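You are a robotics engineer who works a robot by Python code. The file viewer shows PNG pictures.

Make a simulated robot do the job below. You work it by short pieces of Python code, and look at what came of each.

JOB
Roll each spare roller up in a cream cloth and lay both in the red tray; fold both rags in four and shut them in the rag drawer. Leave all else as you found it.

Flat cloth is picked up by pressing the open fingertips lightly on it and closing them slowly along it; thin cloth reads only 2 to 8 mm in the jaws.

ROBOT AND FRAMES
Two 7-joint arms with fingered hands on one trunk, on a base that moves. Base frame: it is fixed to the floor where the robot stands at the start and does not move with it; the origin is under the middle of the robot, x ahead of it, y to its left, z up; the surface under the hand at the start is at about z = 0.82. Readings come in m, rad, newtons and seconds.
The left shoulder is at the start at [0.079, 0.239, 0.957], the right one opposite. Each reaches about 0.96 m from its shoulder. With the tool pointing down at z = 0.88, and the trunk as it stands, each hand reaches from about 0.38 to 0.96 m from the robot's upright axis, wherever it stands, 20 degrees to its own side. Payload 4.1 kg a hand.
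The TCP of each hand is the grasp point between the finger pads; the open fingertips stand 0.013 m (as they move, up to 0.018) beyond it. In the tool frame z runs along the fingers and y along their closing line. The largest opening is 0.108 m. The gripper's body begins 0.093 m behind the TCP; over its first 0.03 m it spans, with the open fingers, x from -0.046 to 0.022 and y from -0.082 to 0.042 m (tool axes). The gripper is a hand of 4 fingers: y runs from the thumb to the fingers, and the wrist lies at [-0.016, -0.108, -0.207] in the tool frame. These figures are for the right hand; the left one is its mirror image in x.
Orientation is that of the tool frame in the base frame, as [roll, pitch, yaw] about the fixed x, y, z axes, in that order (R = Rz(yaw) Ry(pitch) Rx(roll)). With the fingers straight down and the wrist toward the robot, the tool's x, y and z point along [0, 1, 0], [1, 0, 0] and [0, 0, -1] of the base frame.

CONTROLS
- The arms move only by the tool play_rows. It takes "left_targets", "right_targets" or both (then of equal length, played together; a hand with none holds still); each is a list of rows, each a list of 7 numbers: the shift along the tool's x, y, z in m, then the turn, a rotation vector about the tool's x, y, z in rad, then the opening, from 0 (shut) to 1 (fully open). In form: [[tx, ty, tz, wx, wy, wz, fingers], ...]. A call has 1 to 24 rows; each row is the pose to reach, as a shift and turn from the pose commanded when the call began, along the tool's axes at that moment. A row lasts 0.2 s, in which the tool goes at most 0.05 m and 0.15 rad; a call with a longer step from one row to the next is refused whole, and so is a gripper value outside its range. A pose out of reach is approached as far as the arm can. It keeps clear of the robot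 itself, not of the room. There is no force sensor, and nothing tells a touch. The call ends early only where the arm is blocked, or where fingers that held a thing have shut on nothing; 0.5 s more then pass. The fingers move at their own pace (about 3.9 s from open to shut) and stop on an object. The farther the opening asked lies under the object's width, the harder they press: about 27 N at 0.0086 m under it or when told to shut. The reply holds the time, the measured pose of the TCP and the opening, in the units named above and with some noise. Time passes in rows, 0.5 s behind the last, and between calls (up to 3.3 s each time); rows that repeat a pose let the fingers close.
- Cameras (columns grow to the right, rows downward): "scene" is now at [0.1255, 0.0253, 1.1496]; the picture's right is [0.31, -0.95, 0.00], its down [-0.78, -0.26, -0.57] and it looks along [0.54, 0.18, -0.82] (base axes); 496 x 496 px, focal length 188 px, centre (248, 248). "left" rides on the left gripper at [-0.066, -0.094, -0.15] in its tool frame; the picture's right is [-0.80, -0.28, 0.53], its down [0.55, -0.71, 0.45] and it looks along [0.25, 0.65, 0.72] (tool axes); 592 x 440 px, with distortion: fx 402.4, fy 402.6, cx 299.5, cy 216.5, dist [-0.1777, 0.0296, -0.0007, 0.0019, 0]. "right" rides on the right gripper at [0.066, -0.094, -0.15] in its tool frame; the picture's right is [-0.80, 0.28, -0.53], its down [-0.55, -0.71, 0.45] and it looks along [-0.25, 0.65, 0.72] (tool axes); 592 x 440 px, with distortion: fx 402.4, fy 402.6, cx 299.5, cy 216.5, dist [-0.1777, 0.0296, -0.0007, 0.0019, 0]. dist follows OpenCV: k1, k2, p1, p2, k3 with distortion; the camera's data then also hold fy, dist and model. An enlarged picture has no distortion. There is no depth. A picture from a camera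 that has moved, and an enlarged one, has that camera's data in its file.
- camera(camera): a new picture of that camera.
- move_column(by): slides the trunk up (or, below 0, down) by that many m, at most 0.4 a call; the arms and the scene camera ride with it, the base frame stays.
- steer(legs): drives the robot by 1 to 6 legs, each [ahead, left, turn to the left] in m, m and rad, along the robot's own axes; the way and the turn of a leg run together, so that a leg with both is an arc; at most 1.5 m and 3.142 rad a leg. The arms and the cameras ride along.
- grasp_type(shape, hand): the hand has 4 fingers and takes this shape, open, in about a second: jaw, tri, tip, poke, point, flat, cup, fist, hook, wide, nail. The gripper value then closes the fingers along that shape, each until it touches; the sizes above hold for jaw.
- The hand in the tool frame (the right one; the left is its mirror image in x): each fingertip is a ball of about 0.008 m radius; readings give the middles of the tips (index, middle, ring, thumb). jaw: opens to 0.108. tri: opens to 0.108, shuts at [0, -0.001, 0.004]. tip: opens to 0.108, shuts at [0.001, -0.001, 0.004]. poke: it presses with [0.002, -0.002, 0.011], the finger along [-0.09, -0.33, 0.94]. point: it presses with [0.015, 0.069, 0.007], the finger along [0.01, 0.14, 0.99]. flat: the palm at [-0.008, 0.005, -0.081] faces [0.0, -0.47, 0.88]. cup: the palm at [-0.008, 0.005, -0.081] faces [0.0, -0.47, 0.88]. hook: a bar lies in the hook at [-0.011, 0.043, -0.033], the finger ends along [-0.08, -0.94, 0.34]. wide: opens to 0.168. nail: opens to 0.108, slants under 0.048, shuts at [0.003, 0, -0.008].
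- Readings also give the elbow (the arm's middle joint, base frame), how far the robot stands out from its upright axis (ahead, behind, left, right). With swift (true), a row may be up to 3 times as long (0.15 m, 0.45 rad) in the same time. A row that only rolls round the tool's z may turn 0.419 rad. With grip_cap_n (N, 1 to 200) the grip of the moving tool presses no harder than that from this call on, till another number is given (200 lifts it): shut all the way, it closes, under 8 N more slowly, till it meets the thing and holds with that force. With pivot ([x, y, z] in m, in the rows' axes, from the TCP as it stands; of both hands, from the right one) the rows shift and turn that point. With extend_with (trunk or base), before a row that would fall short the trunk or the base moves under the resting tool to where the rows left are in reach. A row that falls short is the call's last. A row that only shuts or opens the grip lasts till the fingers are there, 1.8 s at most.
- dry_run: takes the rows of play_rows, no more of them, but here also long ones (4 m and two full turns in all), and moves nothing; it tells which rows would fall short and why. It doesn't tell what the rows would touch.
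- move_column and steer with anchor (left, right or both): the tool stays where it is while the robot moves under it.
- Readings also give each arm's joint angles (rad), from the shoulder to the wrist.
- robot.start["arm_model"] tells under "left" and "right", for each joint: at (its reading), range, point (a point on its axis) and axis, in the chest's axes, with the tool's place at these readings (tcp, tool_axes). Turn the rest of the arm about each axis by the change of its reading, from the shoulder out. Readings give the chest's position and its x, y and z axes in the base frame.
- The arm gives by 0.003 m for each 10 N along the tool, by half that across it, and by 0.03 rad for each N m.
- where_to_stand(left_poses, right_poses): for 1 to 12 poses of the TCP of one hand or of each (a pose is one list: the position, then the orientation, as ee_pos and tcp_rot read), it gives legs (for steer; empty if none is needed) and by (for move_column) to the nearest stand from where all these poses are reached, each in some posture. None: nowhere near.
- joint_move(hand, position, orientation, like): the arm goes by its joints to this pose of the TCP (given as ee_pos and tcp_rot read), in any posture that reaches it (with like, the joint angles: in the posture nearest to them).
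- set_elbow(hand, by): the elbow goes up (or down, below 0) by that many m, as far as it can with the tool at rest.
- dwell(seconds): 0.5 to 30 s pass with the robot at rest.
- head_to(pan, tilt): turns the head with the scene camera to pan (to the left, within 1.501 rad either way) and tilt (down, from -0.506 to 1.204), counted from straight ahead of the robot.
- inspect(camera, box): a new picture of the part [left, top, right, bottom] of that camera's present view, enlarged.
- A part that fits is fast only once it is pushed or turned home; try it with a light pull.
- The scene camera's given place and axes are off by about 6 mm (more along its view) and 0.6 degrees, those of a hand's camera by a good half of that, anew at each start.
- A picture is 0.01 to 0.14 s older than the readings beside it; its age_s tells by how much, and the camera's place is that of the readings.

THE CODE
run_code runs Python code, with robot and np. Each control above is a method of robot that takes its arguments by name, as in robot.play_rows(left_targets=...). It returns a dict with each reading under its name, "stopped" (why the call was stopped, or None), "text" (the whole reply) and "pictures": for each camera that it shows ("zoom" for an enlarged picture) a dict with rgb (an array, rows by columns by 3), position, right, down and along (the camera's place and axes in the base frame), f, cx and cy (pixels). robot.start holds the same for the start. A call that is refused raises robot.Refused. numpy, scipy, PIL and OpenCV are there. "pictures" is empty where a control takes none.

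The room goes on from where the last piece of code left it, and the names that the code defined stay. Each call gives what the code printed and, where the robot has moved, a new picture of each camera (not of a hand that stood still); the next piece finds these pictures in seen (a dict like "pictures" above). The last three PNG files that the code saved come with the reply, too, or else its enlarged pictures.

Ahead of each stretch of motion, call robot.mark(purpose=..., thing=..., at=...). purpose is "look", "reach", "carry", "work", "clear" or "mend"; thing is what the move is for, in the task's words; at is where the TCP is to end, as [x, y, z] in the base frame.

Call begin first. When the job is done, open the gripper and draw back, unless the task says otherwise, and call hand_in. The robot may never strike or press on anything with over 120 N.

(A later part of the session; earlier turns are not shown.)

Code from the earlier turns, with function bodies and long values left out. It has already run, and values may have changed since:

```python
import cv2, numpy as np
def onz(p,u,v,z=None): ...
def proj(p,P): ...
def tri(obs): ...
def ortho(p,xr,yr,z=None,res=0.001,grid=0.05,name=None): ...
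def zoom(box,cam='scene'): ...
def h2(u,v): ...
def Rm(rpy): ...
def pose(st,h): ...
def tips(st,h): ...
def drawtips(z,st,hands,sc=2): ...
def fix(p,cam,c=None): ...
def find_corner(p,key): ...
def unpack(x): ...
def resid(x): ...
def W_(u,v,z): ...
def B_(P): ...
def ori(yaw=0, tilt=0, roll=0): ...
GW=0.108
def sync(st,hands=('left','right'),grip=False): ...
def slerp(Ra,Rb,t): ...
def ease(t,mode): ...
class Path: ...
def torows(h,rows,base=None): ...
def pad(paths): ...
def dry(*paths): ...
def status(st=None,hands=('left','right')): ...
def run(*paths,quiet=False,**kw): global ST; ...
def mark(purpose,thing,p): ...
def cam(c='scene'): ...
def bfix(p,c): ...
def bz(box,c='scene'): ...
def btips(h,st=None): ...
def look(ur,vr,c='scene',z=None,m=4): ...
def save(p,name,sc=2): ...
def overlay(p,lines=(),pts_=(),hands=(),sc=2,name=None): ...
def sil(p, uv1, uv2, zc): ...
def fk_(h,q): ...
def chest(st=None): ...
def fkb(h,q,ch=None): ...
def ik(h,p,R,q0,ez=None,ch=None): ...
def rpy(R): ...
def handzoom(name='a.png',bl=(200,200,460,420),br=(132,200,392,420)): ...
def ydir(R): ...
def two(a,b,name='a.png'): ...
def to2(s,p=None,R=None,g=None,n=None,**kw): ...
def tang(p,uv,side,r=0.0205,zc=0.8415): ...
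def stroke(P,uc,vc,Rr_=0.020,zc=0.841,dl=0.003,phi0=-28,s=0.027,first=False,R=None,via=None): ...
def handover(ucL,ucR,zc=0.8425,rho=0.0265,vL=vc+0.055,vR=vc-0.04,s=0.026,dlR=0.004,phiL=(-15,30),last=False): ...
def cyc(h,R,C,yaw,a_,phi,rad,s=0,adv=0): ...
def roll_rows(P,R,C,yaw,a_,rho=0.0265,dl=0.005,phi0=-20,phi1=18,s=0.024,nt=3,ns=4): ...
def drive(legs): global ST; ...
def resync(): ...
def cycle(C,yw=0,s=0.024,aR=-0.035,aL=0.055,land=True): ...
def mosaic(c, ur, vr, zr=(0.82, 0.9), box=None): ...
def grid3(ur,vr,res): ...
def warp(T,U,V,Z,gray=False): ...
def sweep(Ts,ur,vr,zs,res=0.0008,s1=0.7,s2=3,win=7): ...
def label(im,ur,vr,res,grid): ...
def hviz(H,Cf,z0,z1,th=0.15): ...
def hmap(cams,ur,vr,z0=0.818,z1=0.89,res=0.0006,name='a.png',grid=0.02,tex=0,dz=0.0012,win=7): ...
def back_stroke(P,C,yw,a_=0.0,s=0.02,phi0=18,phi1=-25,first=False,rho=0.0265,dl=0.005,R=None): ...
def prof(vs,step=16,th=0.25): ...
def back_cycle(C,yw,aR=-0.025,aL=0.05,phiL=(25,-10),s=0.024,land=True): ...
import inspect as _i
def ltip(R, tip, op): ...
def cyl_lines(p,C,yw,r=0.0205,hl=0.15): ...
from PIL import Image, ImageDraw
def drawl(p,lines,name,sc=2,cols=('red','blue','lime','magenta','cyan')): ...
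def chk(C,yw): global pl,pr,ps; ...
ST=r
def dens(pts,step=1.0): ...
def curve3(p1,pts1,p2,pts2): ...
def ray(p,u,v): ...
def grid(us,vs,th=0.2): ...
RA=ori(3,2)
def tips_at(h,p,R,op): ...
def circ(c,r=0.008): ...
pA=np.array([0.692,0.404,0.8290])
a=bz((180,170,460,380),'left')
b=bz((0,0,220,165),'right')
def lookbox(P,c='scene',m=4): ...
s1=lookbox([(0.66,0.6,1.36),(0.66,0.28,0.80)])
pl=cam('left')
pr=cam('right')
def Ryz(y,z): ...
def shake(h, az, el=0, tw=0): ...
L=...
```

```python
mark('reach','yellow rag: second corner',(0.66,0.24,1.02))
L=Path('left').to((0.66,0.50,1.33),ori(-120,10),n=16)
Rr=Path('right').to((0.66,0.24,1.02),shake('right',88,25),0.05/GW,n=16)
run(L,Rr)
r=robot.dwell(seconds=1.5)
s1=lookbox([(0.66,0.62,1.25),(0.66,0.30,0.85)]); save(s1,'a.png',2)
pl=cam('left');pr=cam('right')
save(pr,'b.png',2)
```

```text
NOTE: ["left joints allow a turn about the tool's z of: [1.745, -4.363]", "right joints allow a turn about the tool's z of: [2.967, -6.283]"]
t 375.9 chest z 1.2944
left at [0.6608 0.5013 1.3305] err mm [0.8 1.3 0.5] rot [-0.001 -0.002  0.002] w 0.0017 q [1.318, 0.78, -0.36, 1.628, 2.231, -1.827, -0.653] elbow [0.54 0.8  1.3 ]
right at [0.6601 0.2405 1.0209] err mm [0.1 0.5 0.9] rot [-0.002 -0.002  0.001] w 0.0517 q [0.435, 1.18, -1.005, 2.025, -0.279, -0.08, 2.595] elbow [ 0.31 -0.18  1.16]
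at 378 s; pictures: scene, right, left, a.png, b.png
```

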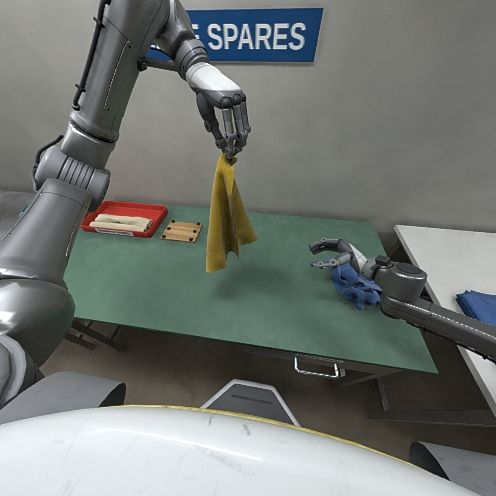

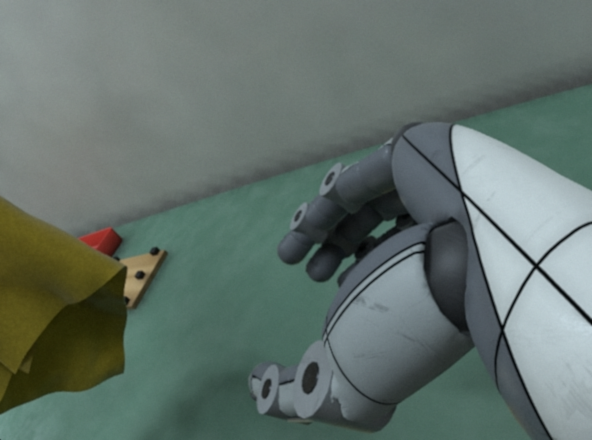

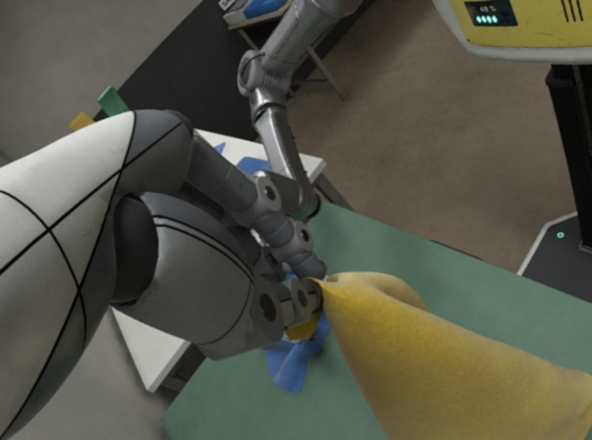

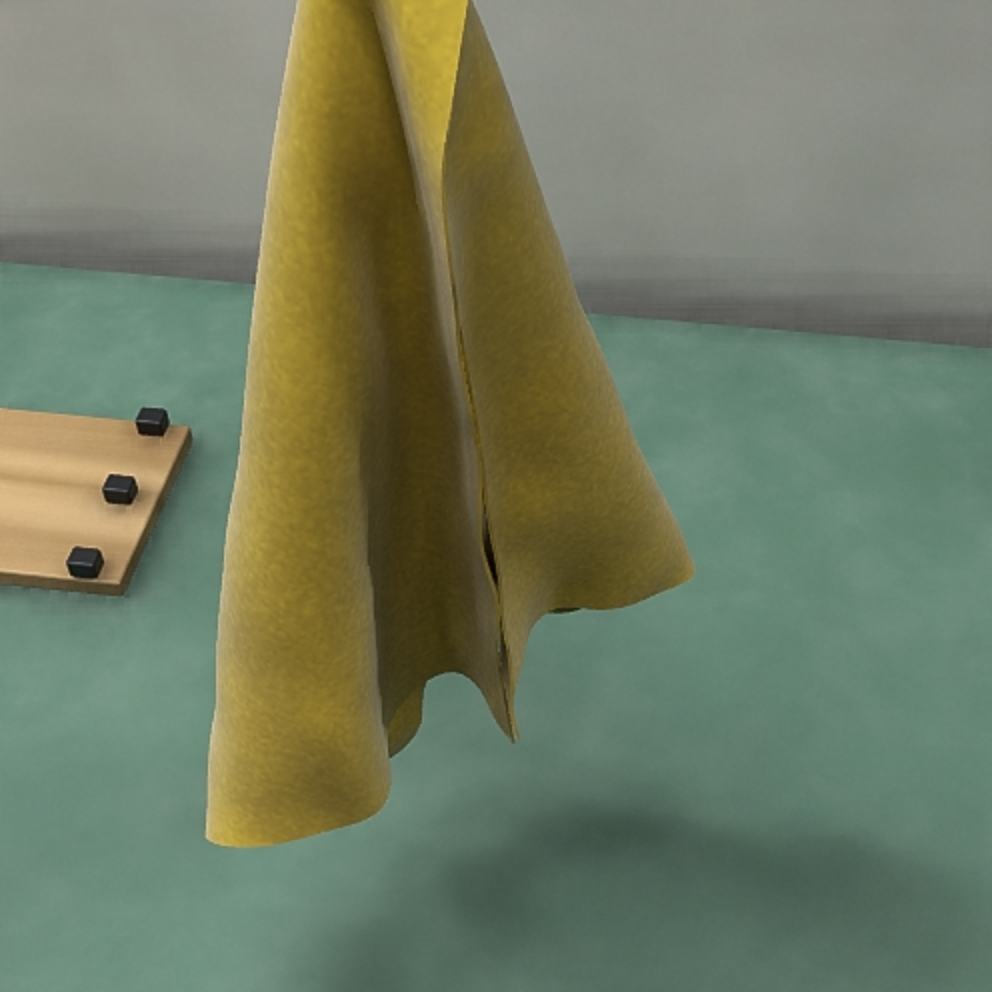

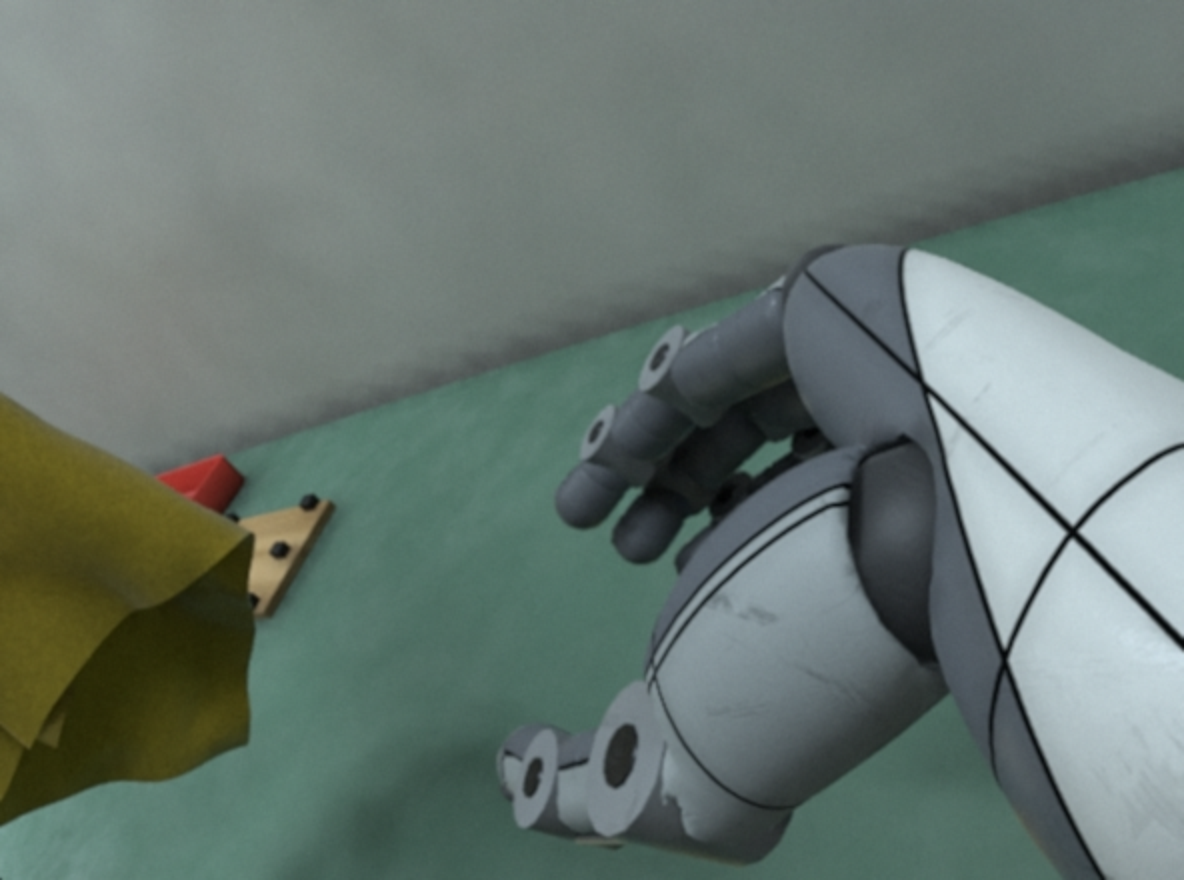

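```python
s1=lookbox([(0.66,0.62,1.25),(0.66,0.30,0.85)])
Pc=onz(s1,*h2(510,700),1.0); print(Pc)
s2=lookbox([Pc+[0,0.05,0.08],Pc+[0,-0.05,-0.06]]); save(s2,'a.png',2)
r2=bz((0,290,200,440),'right'); im=np.asarray(r2['rgb']).astype(float); im=(255*(im/255)**0.6).astype(np.uint8); Image.fromarray(im).resize((1184,880),Image.LANCZOS).save('b.png')
s3=lookbox([(0.66,0.56,1.36),(0.66,0.42,1.2)]); save(s3,'c.png',2)
```

```text
[0.646  0.4919 1.    ]
at 379 s; pictures: a.png, b.png, c.png
```

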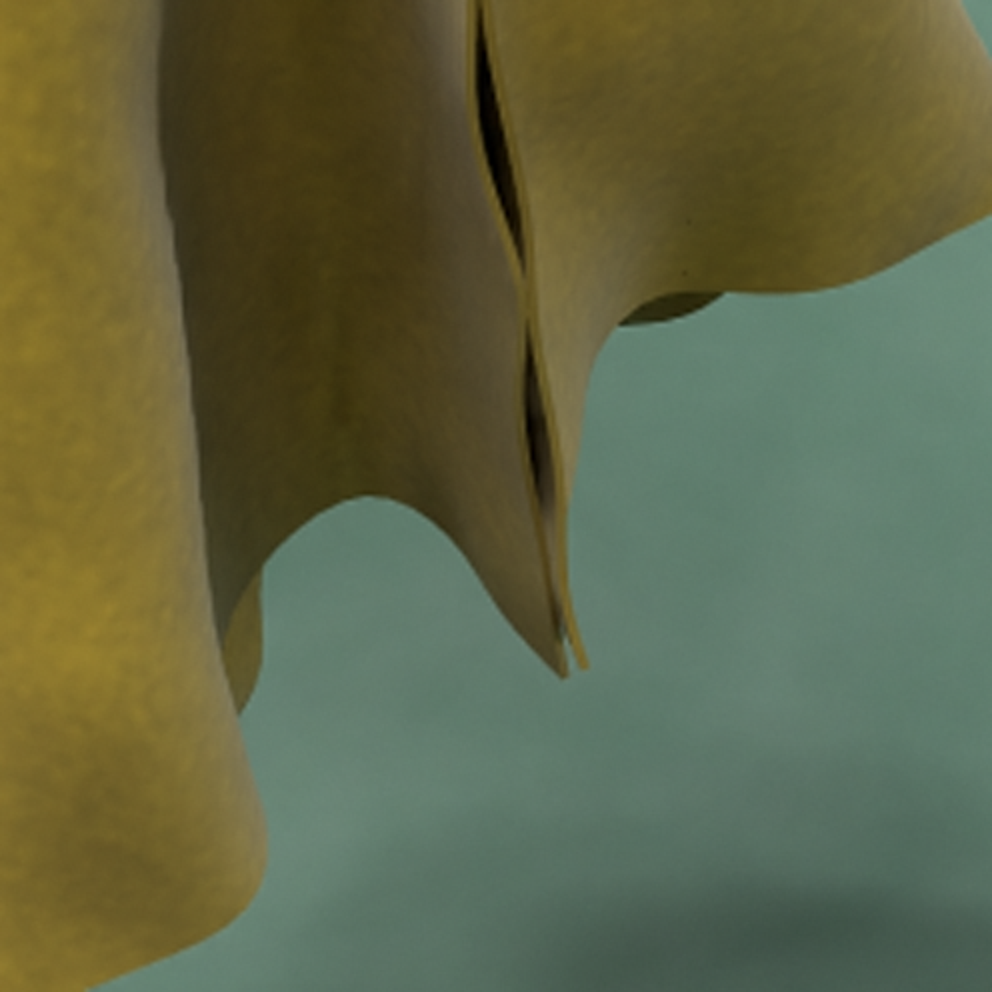

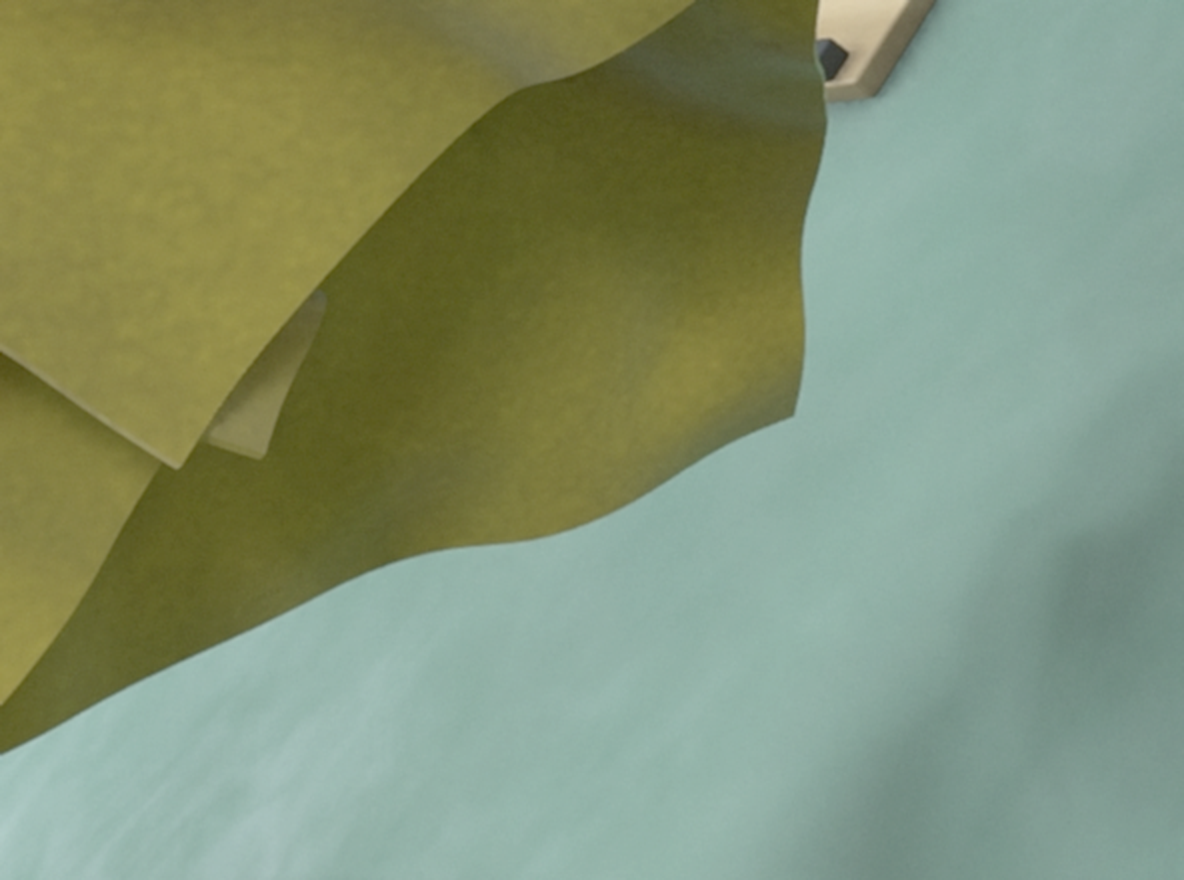

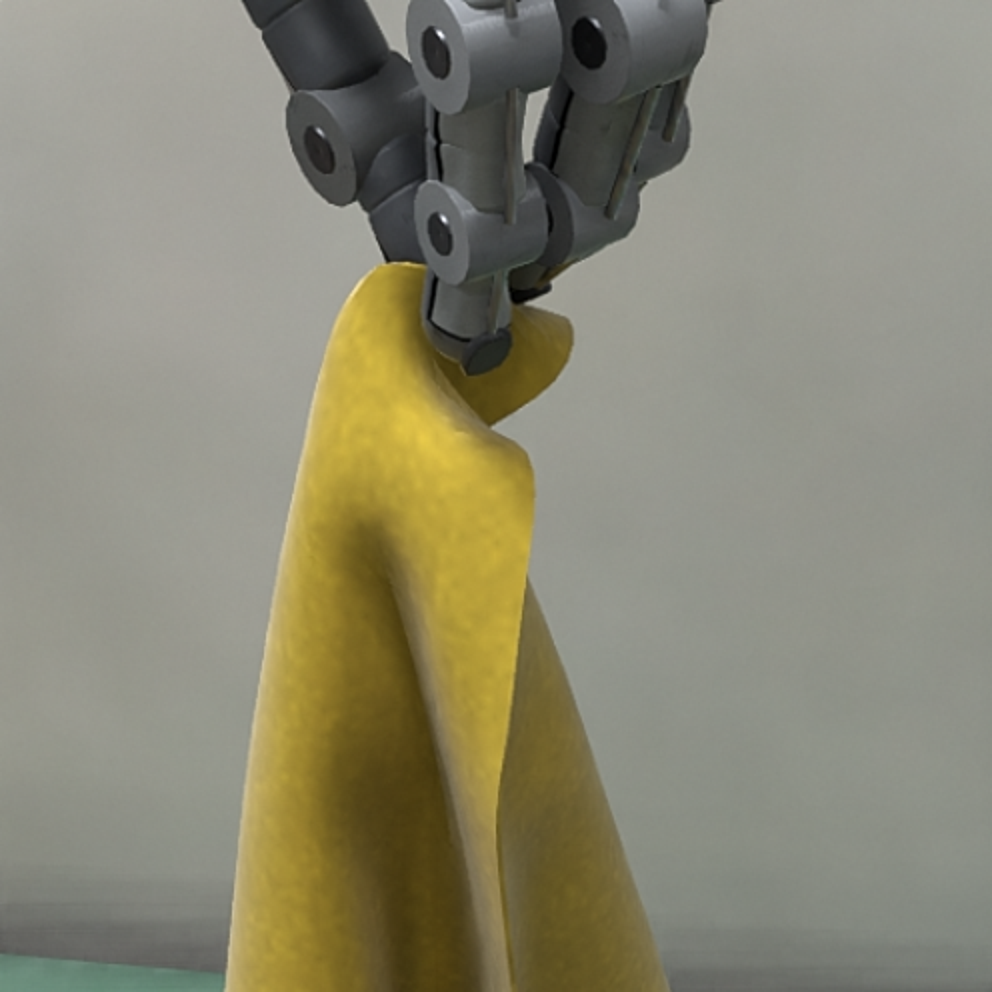

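```python
print('D',tri([(s2,*h2(585,668)),(r2,*h2(178,467))]))
print('B',tri([(s2,*h2(567,680)),(r2,*h2(261,459))]))
print('D side edge'); eD=curve3(r2,[(178,467),(120,428),(60,388),(2,350)],s2,[(585,668),(570,625),(563,560),(566,500),(552,420),(531,320),(524,230),(508,130),(484,10)])
print('D bottom edge'); eDb=curve3(r2,[(178,467),(215,415),(270,345),(330,275),(400,195),(470,125),(520,90),(600,62),(690,5)],s2,[(585,668),(572,620),(569,540),(577,450),(595,360),(620,322),(670,297),(730,292),(830,287),(900,262),(990,215)])
print('B bottom edge'); eBb=curve3(r2,[(261,459),(285,400),(310,340),(326,300)],s2,[(567,680),(520,630),(480,575),(440,522),(400,500),(360,497)])
print('lobe',tri([(s1,*h2(692,573)),(pr,126,268)]))
print(ST['text'])
```

```text
D (array([0.609 , 0.4776, 1.029 ]), [0.00010581046443721814, 0.00010581046443701515])
B (array([0.6148, 0.4813, 1.0184]), [0.00011480348256919922, 0.00011480348256908645])
D side edge
(178, 467) [0.6091 0.4777 1.029 ] 0.0
(120, 428) [0.6105 0.4796 1.0386] 0.0
(60, 388) [0.6116 0.4801 1.0487] 0.0
(2, 350) [0.6126 0.4797 1.0583] 0.0
D bottom edge
(178, 467) [0.6091 0.4777 1.029 ] 0.0
(215, 415) [0.6172 0.4807 1.0286] 0.0
(270, 345) [0.6289 0.4831 1.0279] 0.0
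(330, 275) [0.6415 0.4847 1.0269] 0.0
(400, 195) [0.6569 0.4855 1.0258] 0.1
(470, 125) [0.6714 0.4838 1.0245] 0.1
(520, 90) [0.6777 0.4744 1.0247] 0.0
(600, 62) [0.6835 0.4582 1.0224] 0.0
(690, 5) [0.6947 0.444  1.0212] 0.0
B bottom edge
(261, 459) [0.6149 0.4815 1.0184] 0.0
(285, 400) [0.6245 0.4906 1.0179] 0.0
(310, 340) [0.6349 0.4992 1.0178] 0.0
(326, 300) [0.6432 0.5103 1.0161] 0.0
lobe (array([0.7147, 0.4291, 1.0139]), [0.003915725304742777, 0.003915725304742796])
t: 375.9
left_ee_pos: [0.6901, 0.4601, 1.3305]
left_tcp_rot: [2.967, -0.002, -0.583]
left_grip_width: 0.0017
left_shape: jaw
left_fingertips: [[-0.0094, 0.0104, 0.0046], [0.0104, 0.0035, 0.0013], [0.0274, 0.0034, -0.0003], [-0.0021, -0.0027, 0.0004]]
left_joint angles: [1.318, 0.78, -0.36, 1.628, 2.231, -1.827, -0.653]
left_elbow: [0.59, 0.764, 1.304]
right_ee_pos: [0.6735, 0.1998, 1.0209]
right_tcp_rot: [3.137, -1.133, 1.48]
right_grip_width: 0.0517
right_shape: jaw
right_fingertips: [[0.0075, 0.0327, 0.0037], [-0.0103, 0.0345, 0.0042], [-0.0281, 0.0336, 0.0001], [-0.0035, -0.0332, 0.0027]]
right_joint angles: [0.435, 1.18, -1.005, 2.025, -0.279, -0.08, 2.595]
right_elbow: [0.295, -0.202, 1.157]
left joints allow a turn about the tool's z of: [1.745, -4.363]
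right joints allow a turn about the tool's z of: [2.967, -6.283]
trunk travel left (down, up): [-0.803, 0.137]
robot x, y, heading: [0.1281, 0.3847, -0.072]
stands out: [0.69, 0.29, 0.5, 0.65]
chest position: [0.1351, 0.3832, 1.2944]
chest axes: [[0.9976, -0.0698, -0.0039], [0.0698, 0.9976, 0.0007], [0.0039, -0.0009, 1.0]]
head pan, tilt: [0.15, 0.85]
at 379 s; pictures: none, as the robot has not moved
```

```python
for az,el in ((40,10),(30,10),(50,10),(40,25)):
    R=shake('right',az,el)
    pt=np.array([0.612,0.455,1.025])
    Rr=Path('right').to(pt-R[:,2]*0.07,R,0.05/GW).to(pt,R).to(pt-R[:,1]*0.04,R)
    print(az,el); r=dry(Rr)
    try:
        print(ik('right',pt,R,np.array(ST['right_joint angles'])))
    except Exception as e: print(e)
am=robot.start['arm_model']['right']
print(am)
```

```text
40 10
14 rows; every row is in reach
right fingertips at the last pose, as now bent (base frame): [[0.638, 0.427, 1.032], [0.636, 0.424, 1.015], [0.63, 0.42, 0.998], [0.597, 0.478, 1.022]]
(array([ 0.1334,  0.1194, -1.0876,  1.9268, -1.1096, -1.1945,  2.6446]), np.float64(4.2555194415887364e-07), np.float64(5.163140497675971e-06), array([0.2425, 0.1335, 0.9158]), np.float64(0.3573672338713738))
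30 10
15 rows; every row is in reach
right fingertips at the last pose, as now bent (base frame): [[0.64, 0.427, 1.033], [0.637, 0.425, 1.015], [0.631, 0.422, 0.998], [0.608, 0.484, 1.022]]
(array([ 0.1329,  0.0185, -1.0975,  1.834 , -1.2227, -1.3499,  2.6895]), np.float64(4.636702586090774e-07), np.float64(5.591533015706701e-06), array([0.2408, 0.1723, 0.9159]), np.float64(0.31250578685701047))
50 10
12 rows; every row is in reach
right fingertips at the last pose, as now bent (base frame): [[0.636, 0.427, 1.032], [0.635, 0.424, 1.015], [0.63, 0.419, 0.998], [0.587, 0.469, 1.022]]
(array([ 0.1596,  0.2297, -1.0787,  1.9987, -0.9739, -1.0491,  2.6133]), np.float64(3.8489991257498106e-07), np.float64(4.672689301287481e-06), array([0.2538, 0.0917, 0.922 ]), np.float64(0.38867342052041387))
40 25
13 rows; every row is in reach
right fingertips at the last pose, as now bent (base frame): [[0.639, 0.428, 1.031], [0.634, 0.423, 1.015], [0.625, 0.416, 1.0], [0.596, 0.477, 1.021]]
(array([ 0.2485,  0.0855, -1.1248,  2.0271, -0.8591, -1.4964,  2.3433]), np.float64(5.540026063962851e-07), np.float64(5.835419360895038e-06), array([0.2849, 0.1495, 0.9249]), np.float64(0.48614014456736543))
{'at': [1.68407, 0.8409, -1.02503, 1.85843, -1.87483, 1.6893, -1.81724], 'range': [[-1.15192, 2.96706], [-0.40143, 2.56563], [-2.56563, 2.56563], [0.03491, 2.51327], [-2.86234, 2.86234], [-2.00713, 2.00713], [-3.00197, 3.00197]], 'point': [[0.0665, -0.167, 0.0003], [0.088, -0.2335, 0.0234], [0.1858, -0.2868, 0.0518], [0.4257, -0.3837, 0.1284], [0.4675, -0.2883, 0.1644], [0.4443, -0.0562, 0.1806], [0.4777, -0.0561, 0.1369]], 'axis': [[-0.0011, -0.9558, 0.2941], [0.1166, -0.2922, -0.9492], [0.8509, -0.4636, 0.2472], [-0.3656, -0.1844, 0.9123], [0.1205, 0.9626, 0.2429], [-0.7711, 0.2448, -0.5877], [0.6065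, 0.0018, -0.7951]], 'slides': [False, False, False, False, False, False, False], 'tcp': [0.5538, -0.0396, -0.0256], 'tool_axes': [[-0.0004, 1.0, 0.002], [1.0, 0.0004, 0.0059], [0.0059, 0.002, -1.0]]}
at 379 s; pictures: scene
```

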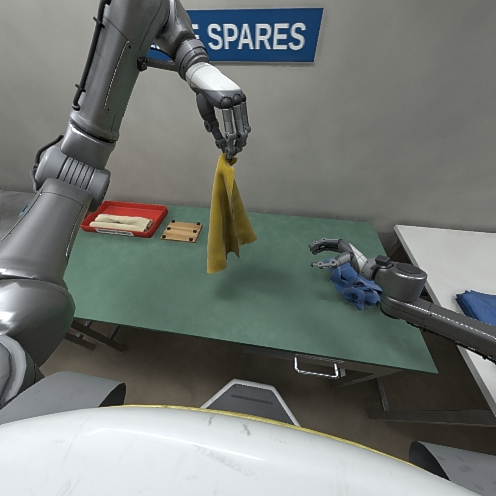

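```python
def thumb_tcp(h,R,tip,op):
    s=1 if h=='right' else -1; k=op/0.108
    return np.asarray(tip,float)-R@np.array([(0.001-0.0085*k)*s,-op/2-0.008,0.0028])
RD=shake('right',35,10)
T0=np.array([0.619,0.460,1.021])
p0=thumb_tcp('right',RD,T0,0.05)
mark('reach','yellow rag: second corner',(0.627,0.483,1.046))
Rr=Path('right').to(p0,RD,0.05/GW,via=[p0+[-0.025,-0.06,0.0]],n=14)
run(Rr)
print(btips('right'))
s2=lookbox([(0.62,0.55,1.1),(0.62,0.41,0.97)]); save(s2,'a.png',2)
r2=bz((130,190,430,413),'right'); 
def bright(p,name,g=0.6,sc=2):
    im=np.asarray(p['rgb']).astype(float); im=(255*(im/255)**g).astype(np.uint8); I=Image.fromarray(im); I.resize((I.width*sc,I.height*sc),Image.LANCZOS).save(name)
bright(r2,'b.png')
```

```text
NOTE: ["right joints allow a turn about the tool's z of: [0.698, -6.283]"]
t 382.9 chest z 1.2962
right at [0.6356 0.4325 1.0252] err mm [-0.5  0.8  0.8] rot [-0.002 -0.001 -0.002] w 0.0507 q [0.159, 0.126, -1.049, 1.904, -1.115, -1.246, 2.677] elbow [0.25 0.13 0.92]
[[0.6583 0.41   1.0321]
 [0.6567 0.4066 1.0149]
 [0.6498 0.4028 0.9976]
 [0.6183 0.4609 1.0212]]
at 383 s; pictures: scene, right, a.png, b.png
```

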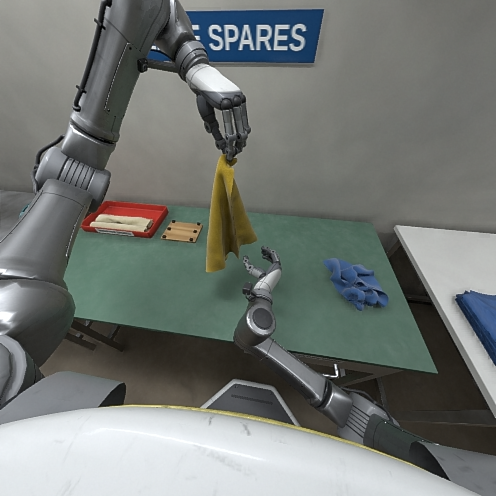

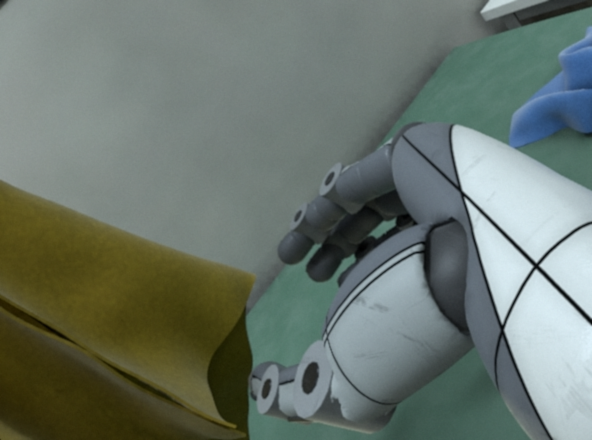

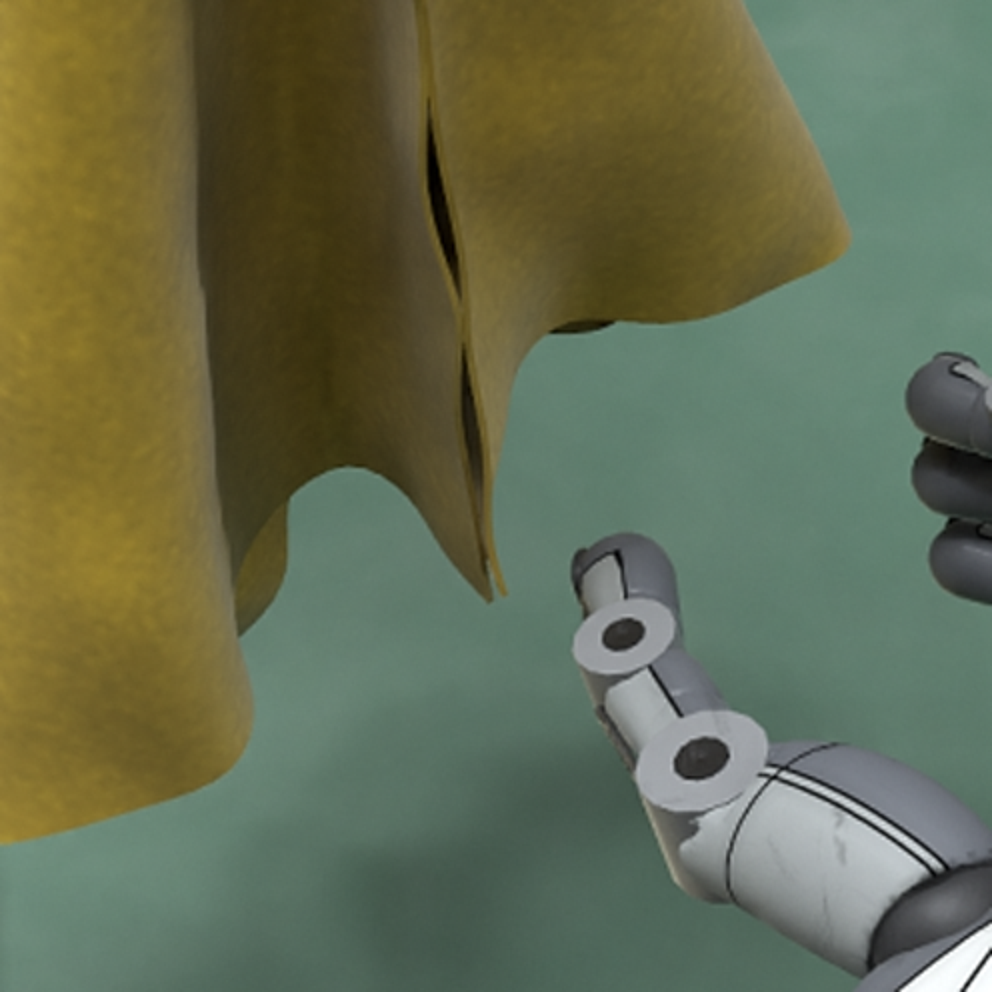

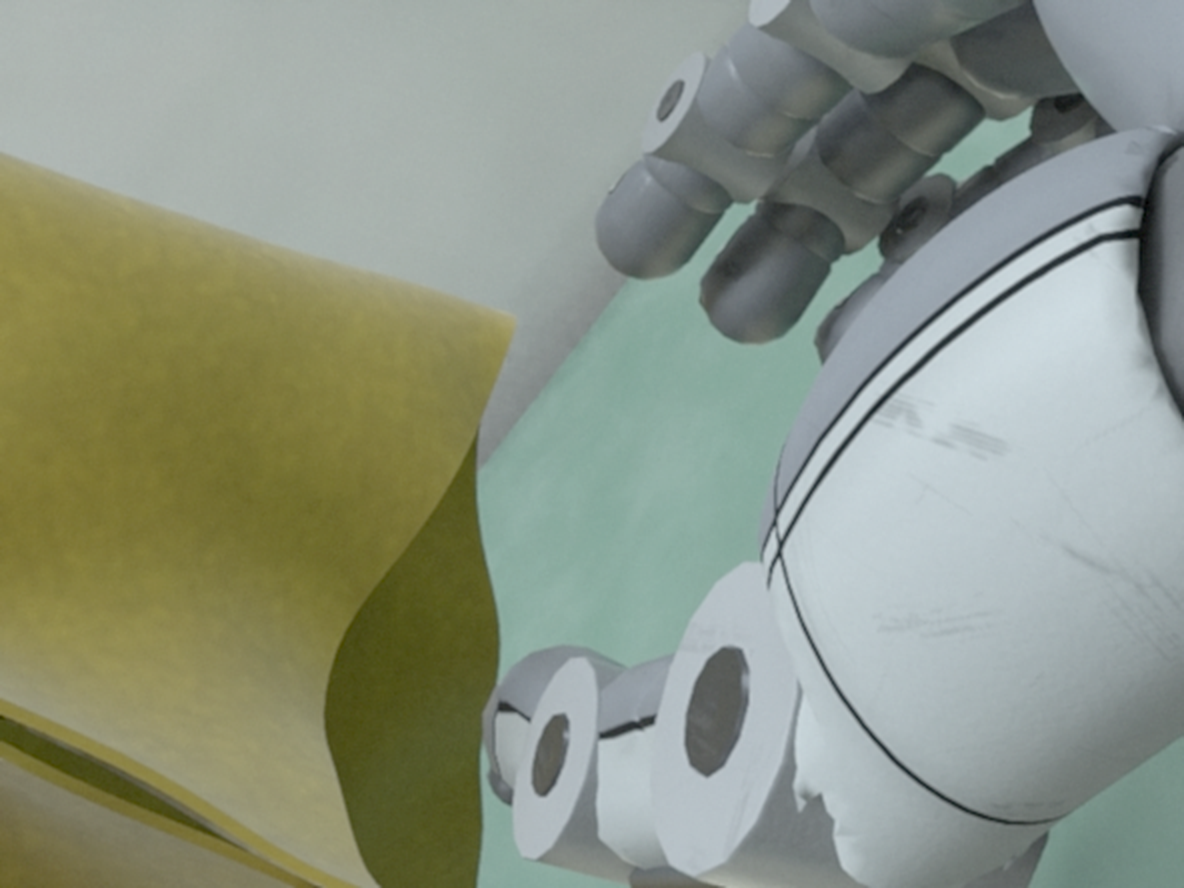

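```python
pr=cam('right')
print(proj(pr,np.array([[0.609,0.4776,1.029],[0.6148,0.4813,1.0184]])))
RD=shake('right',35,1)
Rr=Path('right').to(thumb_tcp('right',RD,(0.6205,0.466,1.0185),0.05),RD,n=2,e='in').to(thumb_tcp('right',RD,(0.6195,0.503,1.0185),0.05),RD,n=7,e='out')
run(Rr)
print(btips('right'))
s2=lookbox([(0.62,0.55,1.1),(0.62,0.41,0.97)]); save(s2,'a.png',2)
r2=bz((130,217,430,440),'right'); bright(r2,'b.png')
```

```text
[[238.4587 416.9235]
 [248.9543 426.2604]]
NOTE: ["right joints allow a turn about the tool's z of: [0.698, -6.109]"]
t 385.1 chest z 1.2961
right at [0.6355 0.475  1.0219] err mm [-0.7  0.6  0.4] rot [-0.005 -0.002  0.004] w 0.0507 q [0.19, 0.072, -1.086, 1.724, -1.297, -1.197, 2.943] elbow [0.26 0.15 0.92]
[[0.6574 0.4521 1.0297]
 [0.6581 0.4502 1.0122]
 [0.6535 0.4479 0.9939]
 [0.6185 0.5037 1.0182]]
at 385 s; pictures: scene, right, a.png, b.png
```

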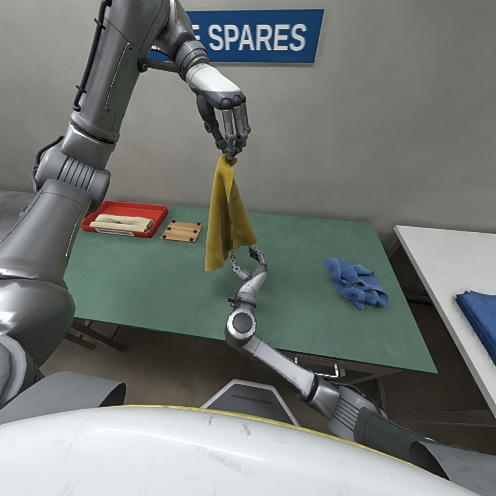

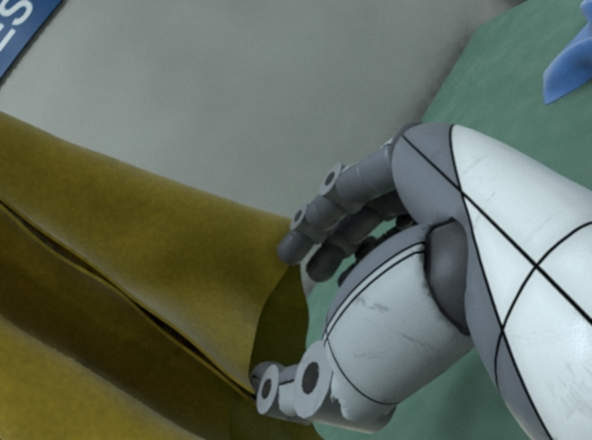

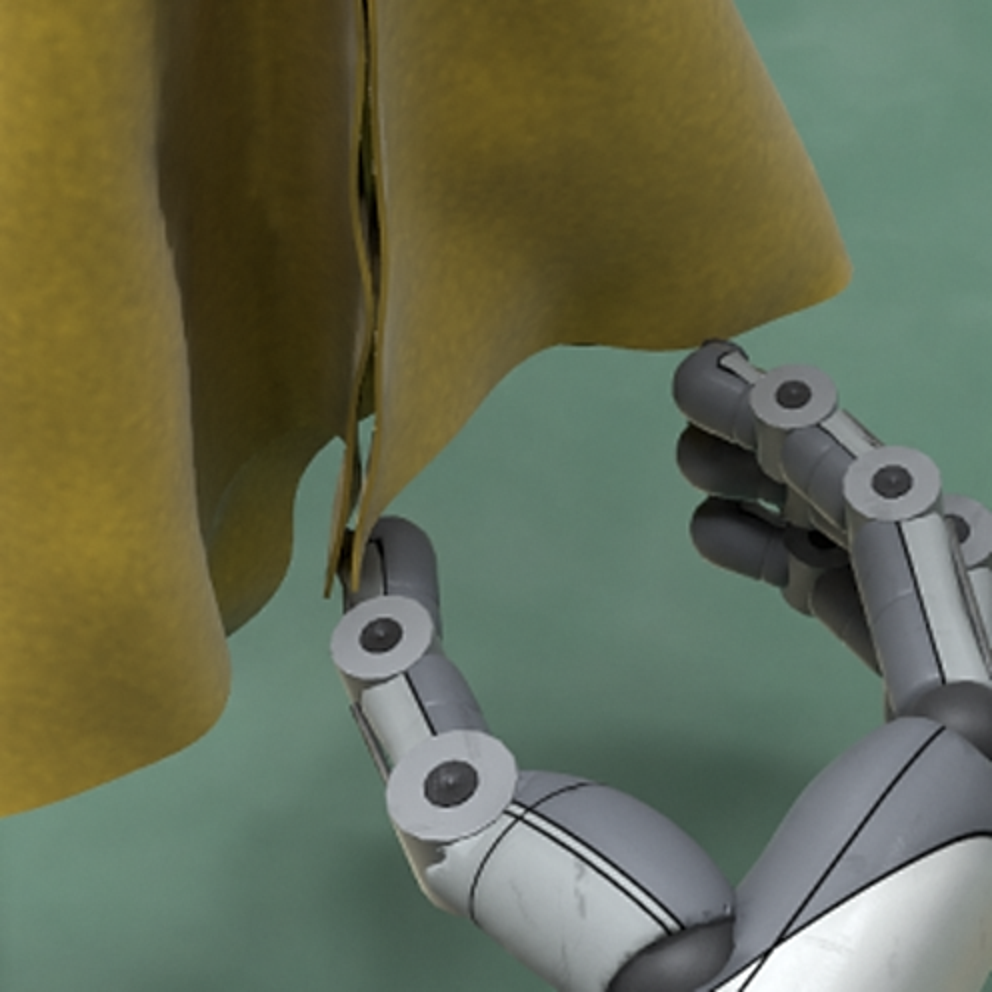

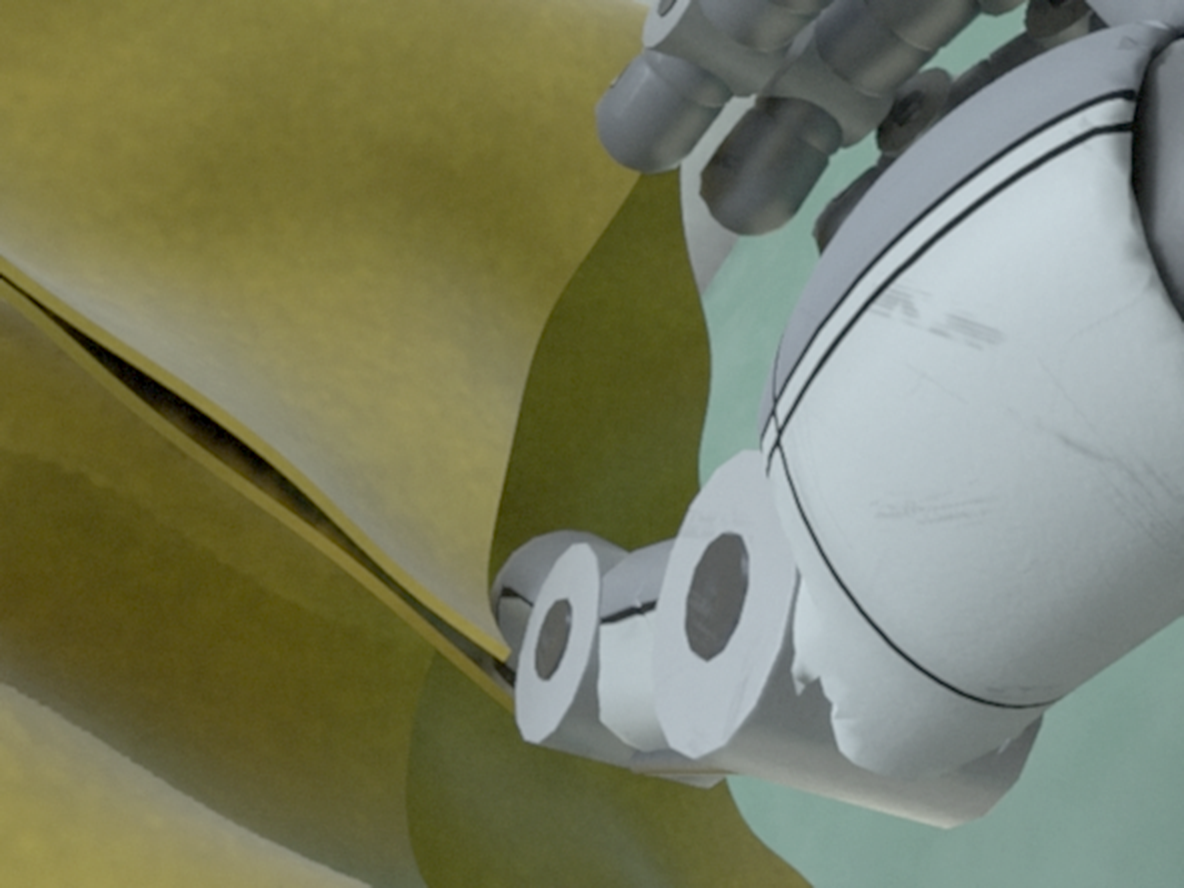

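```python
print('D',tri([(s2,*h2(357,590)),(r2,*h2(508,657))]))
s4=lookbox([(0.615,0.525,1.04),(0.615,0.485,1.0)]); bright(s4,'a.png',0.7)
r4=bz((215,340,315,415),'right'); bright(r4,'b.png')
print('D bottom edge'); eDb=curve3(r2,[(508,657),(497,630),(490,580),(500,490),(520,400),(545,320),(590,255),(640,180)],s2,[(357,590),(362,555),(380,515),(420,475),(470,420),(510,375),(545,348),(600,345),(680,350)])
print('B edge'); eB=curve3(r2,[(515,713),(470,672),(400,605),(300,528),(200,450)],s2,[(328,598),(338,540),(347,470),(352,400),(362,340),(366,290),(355,200),(355,100),(360,10)])
```

```text
D (array([0.6061, 0.507 , 1.0272]), [0.0004173744343165148, 0.0004173744343165706])
D bottom edge
(508, 657) [0.6061 0.507  1.0272] 0.8
(497, 630) [0.6096 0.5067 1.0283] 0.0
(490, 580) [0.6217 0.5061 1.0272] 0.0
(500, 490) [0.6342 0.5    1.0275] 0.0
(520, 400) [0.6524 0.4928 1.0255] 0.1
(545, 320) [0.6699 0.4841 1.0231] 0.0
(590, 255) [0.6734 0.4728 1.0216] 0.0
(640, 180) [0.6744 0.4596 1.0213] 0.8
B edge
(515, 713) [0.6073 0.5123 1.0226] 0.2
(470, 672) [0.6079 0.5111 1.029 ] 0.0
(400, 605) [0.6122 0.51   1.0379] 0.0
(300, 528) [0.612  0.5079 1.0516] 0.0
(200, 450) [0.6153 0.5069 1.0641] 0.0
at 385 s; pictures: a.png, b.png
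```

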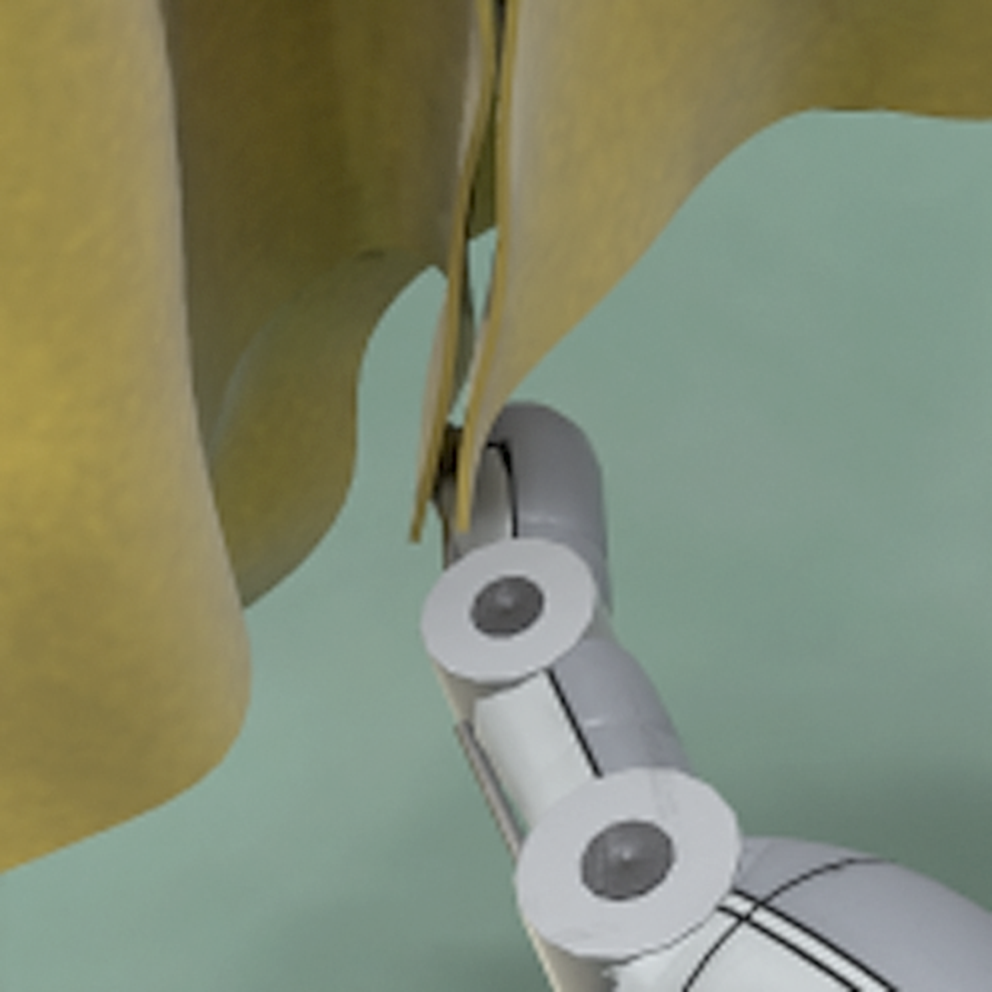

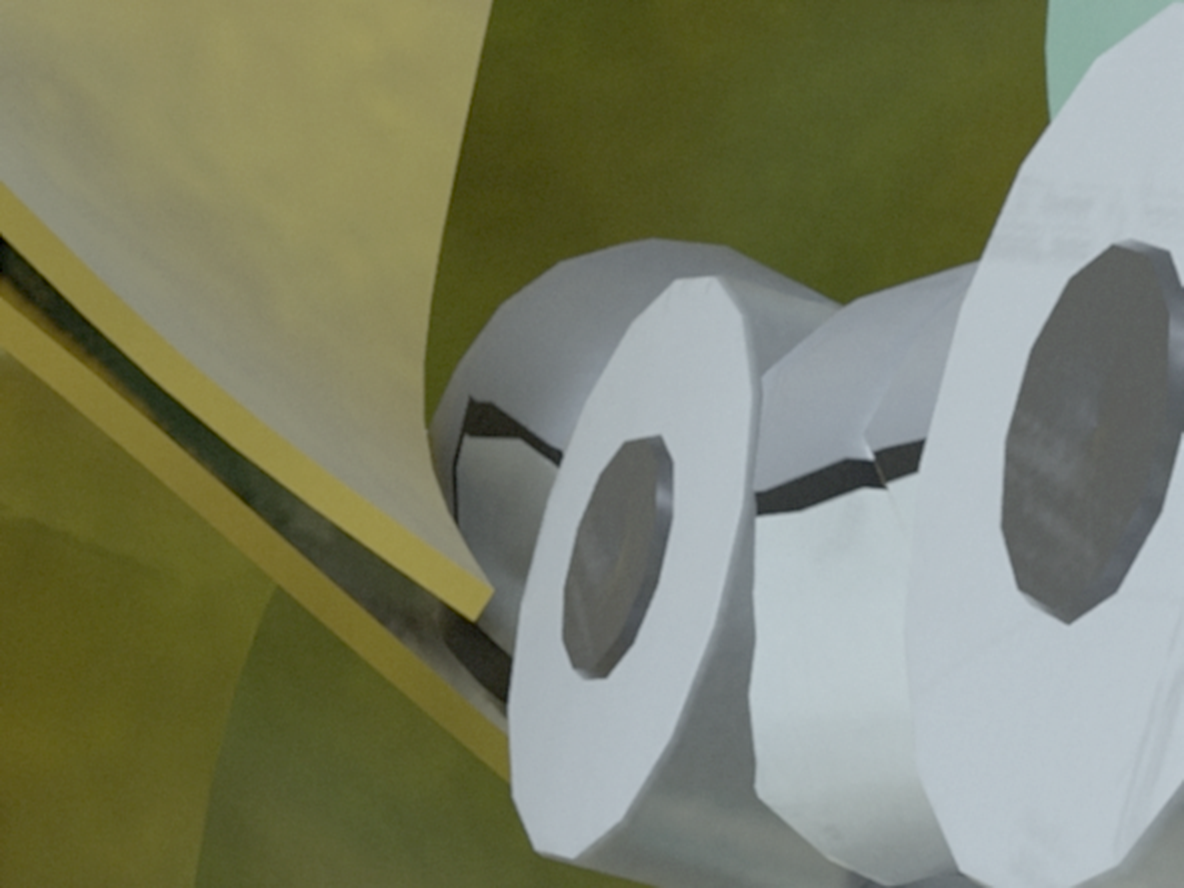

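```python
Rr=Path('right').to(thumb_tcp('right',RD,(0.6195,0.505,1.0145),0.05),RD,n=3).hold(2)
run(Rr)
print(btips('right'))
s2=lookbox([(0.62,0.55,1.1),(0.62,0.41,0.97)]); save(s2,'a.png',2)
r2=bz((130,217,430,440),'right'); bright(r2,'b.png')
```

```text
NOTE: ["right joints allow a turn about the tool's z of: [0.698, -6.109]"]
t 386.6 chest z 1.2961
right at [0.6359 0.4775 1.018 ] err mm [-0.3  1.1  0.5] rot [-0.005 -0.002  0.004] w 0.0507 q [0.19, 0.068, -1.087, 1.709, -1.302, -1.196, 2.955] elbow [0.26 0.16 0.92]
[[0.6578 0.4545 1.0258]
 [0.6584 0.4527 1.0083]
 [0.6539 0.4503 0.99  ]
 [0.6189 0.5061 1.0143]]
at 387 s; pictures: scene, right, a.png, b.png
```

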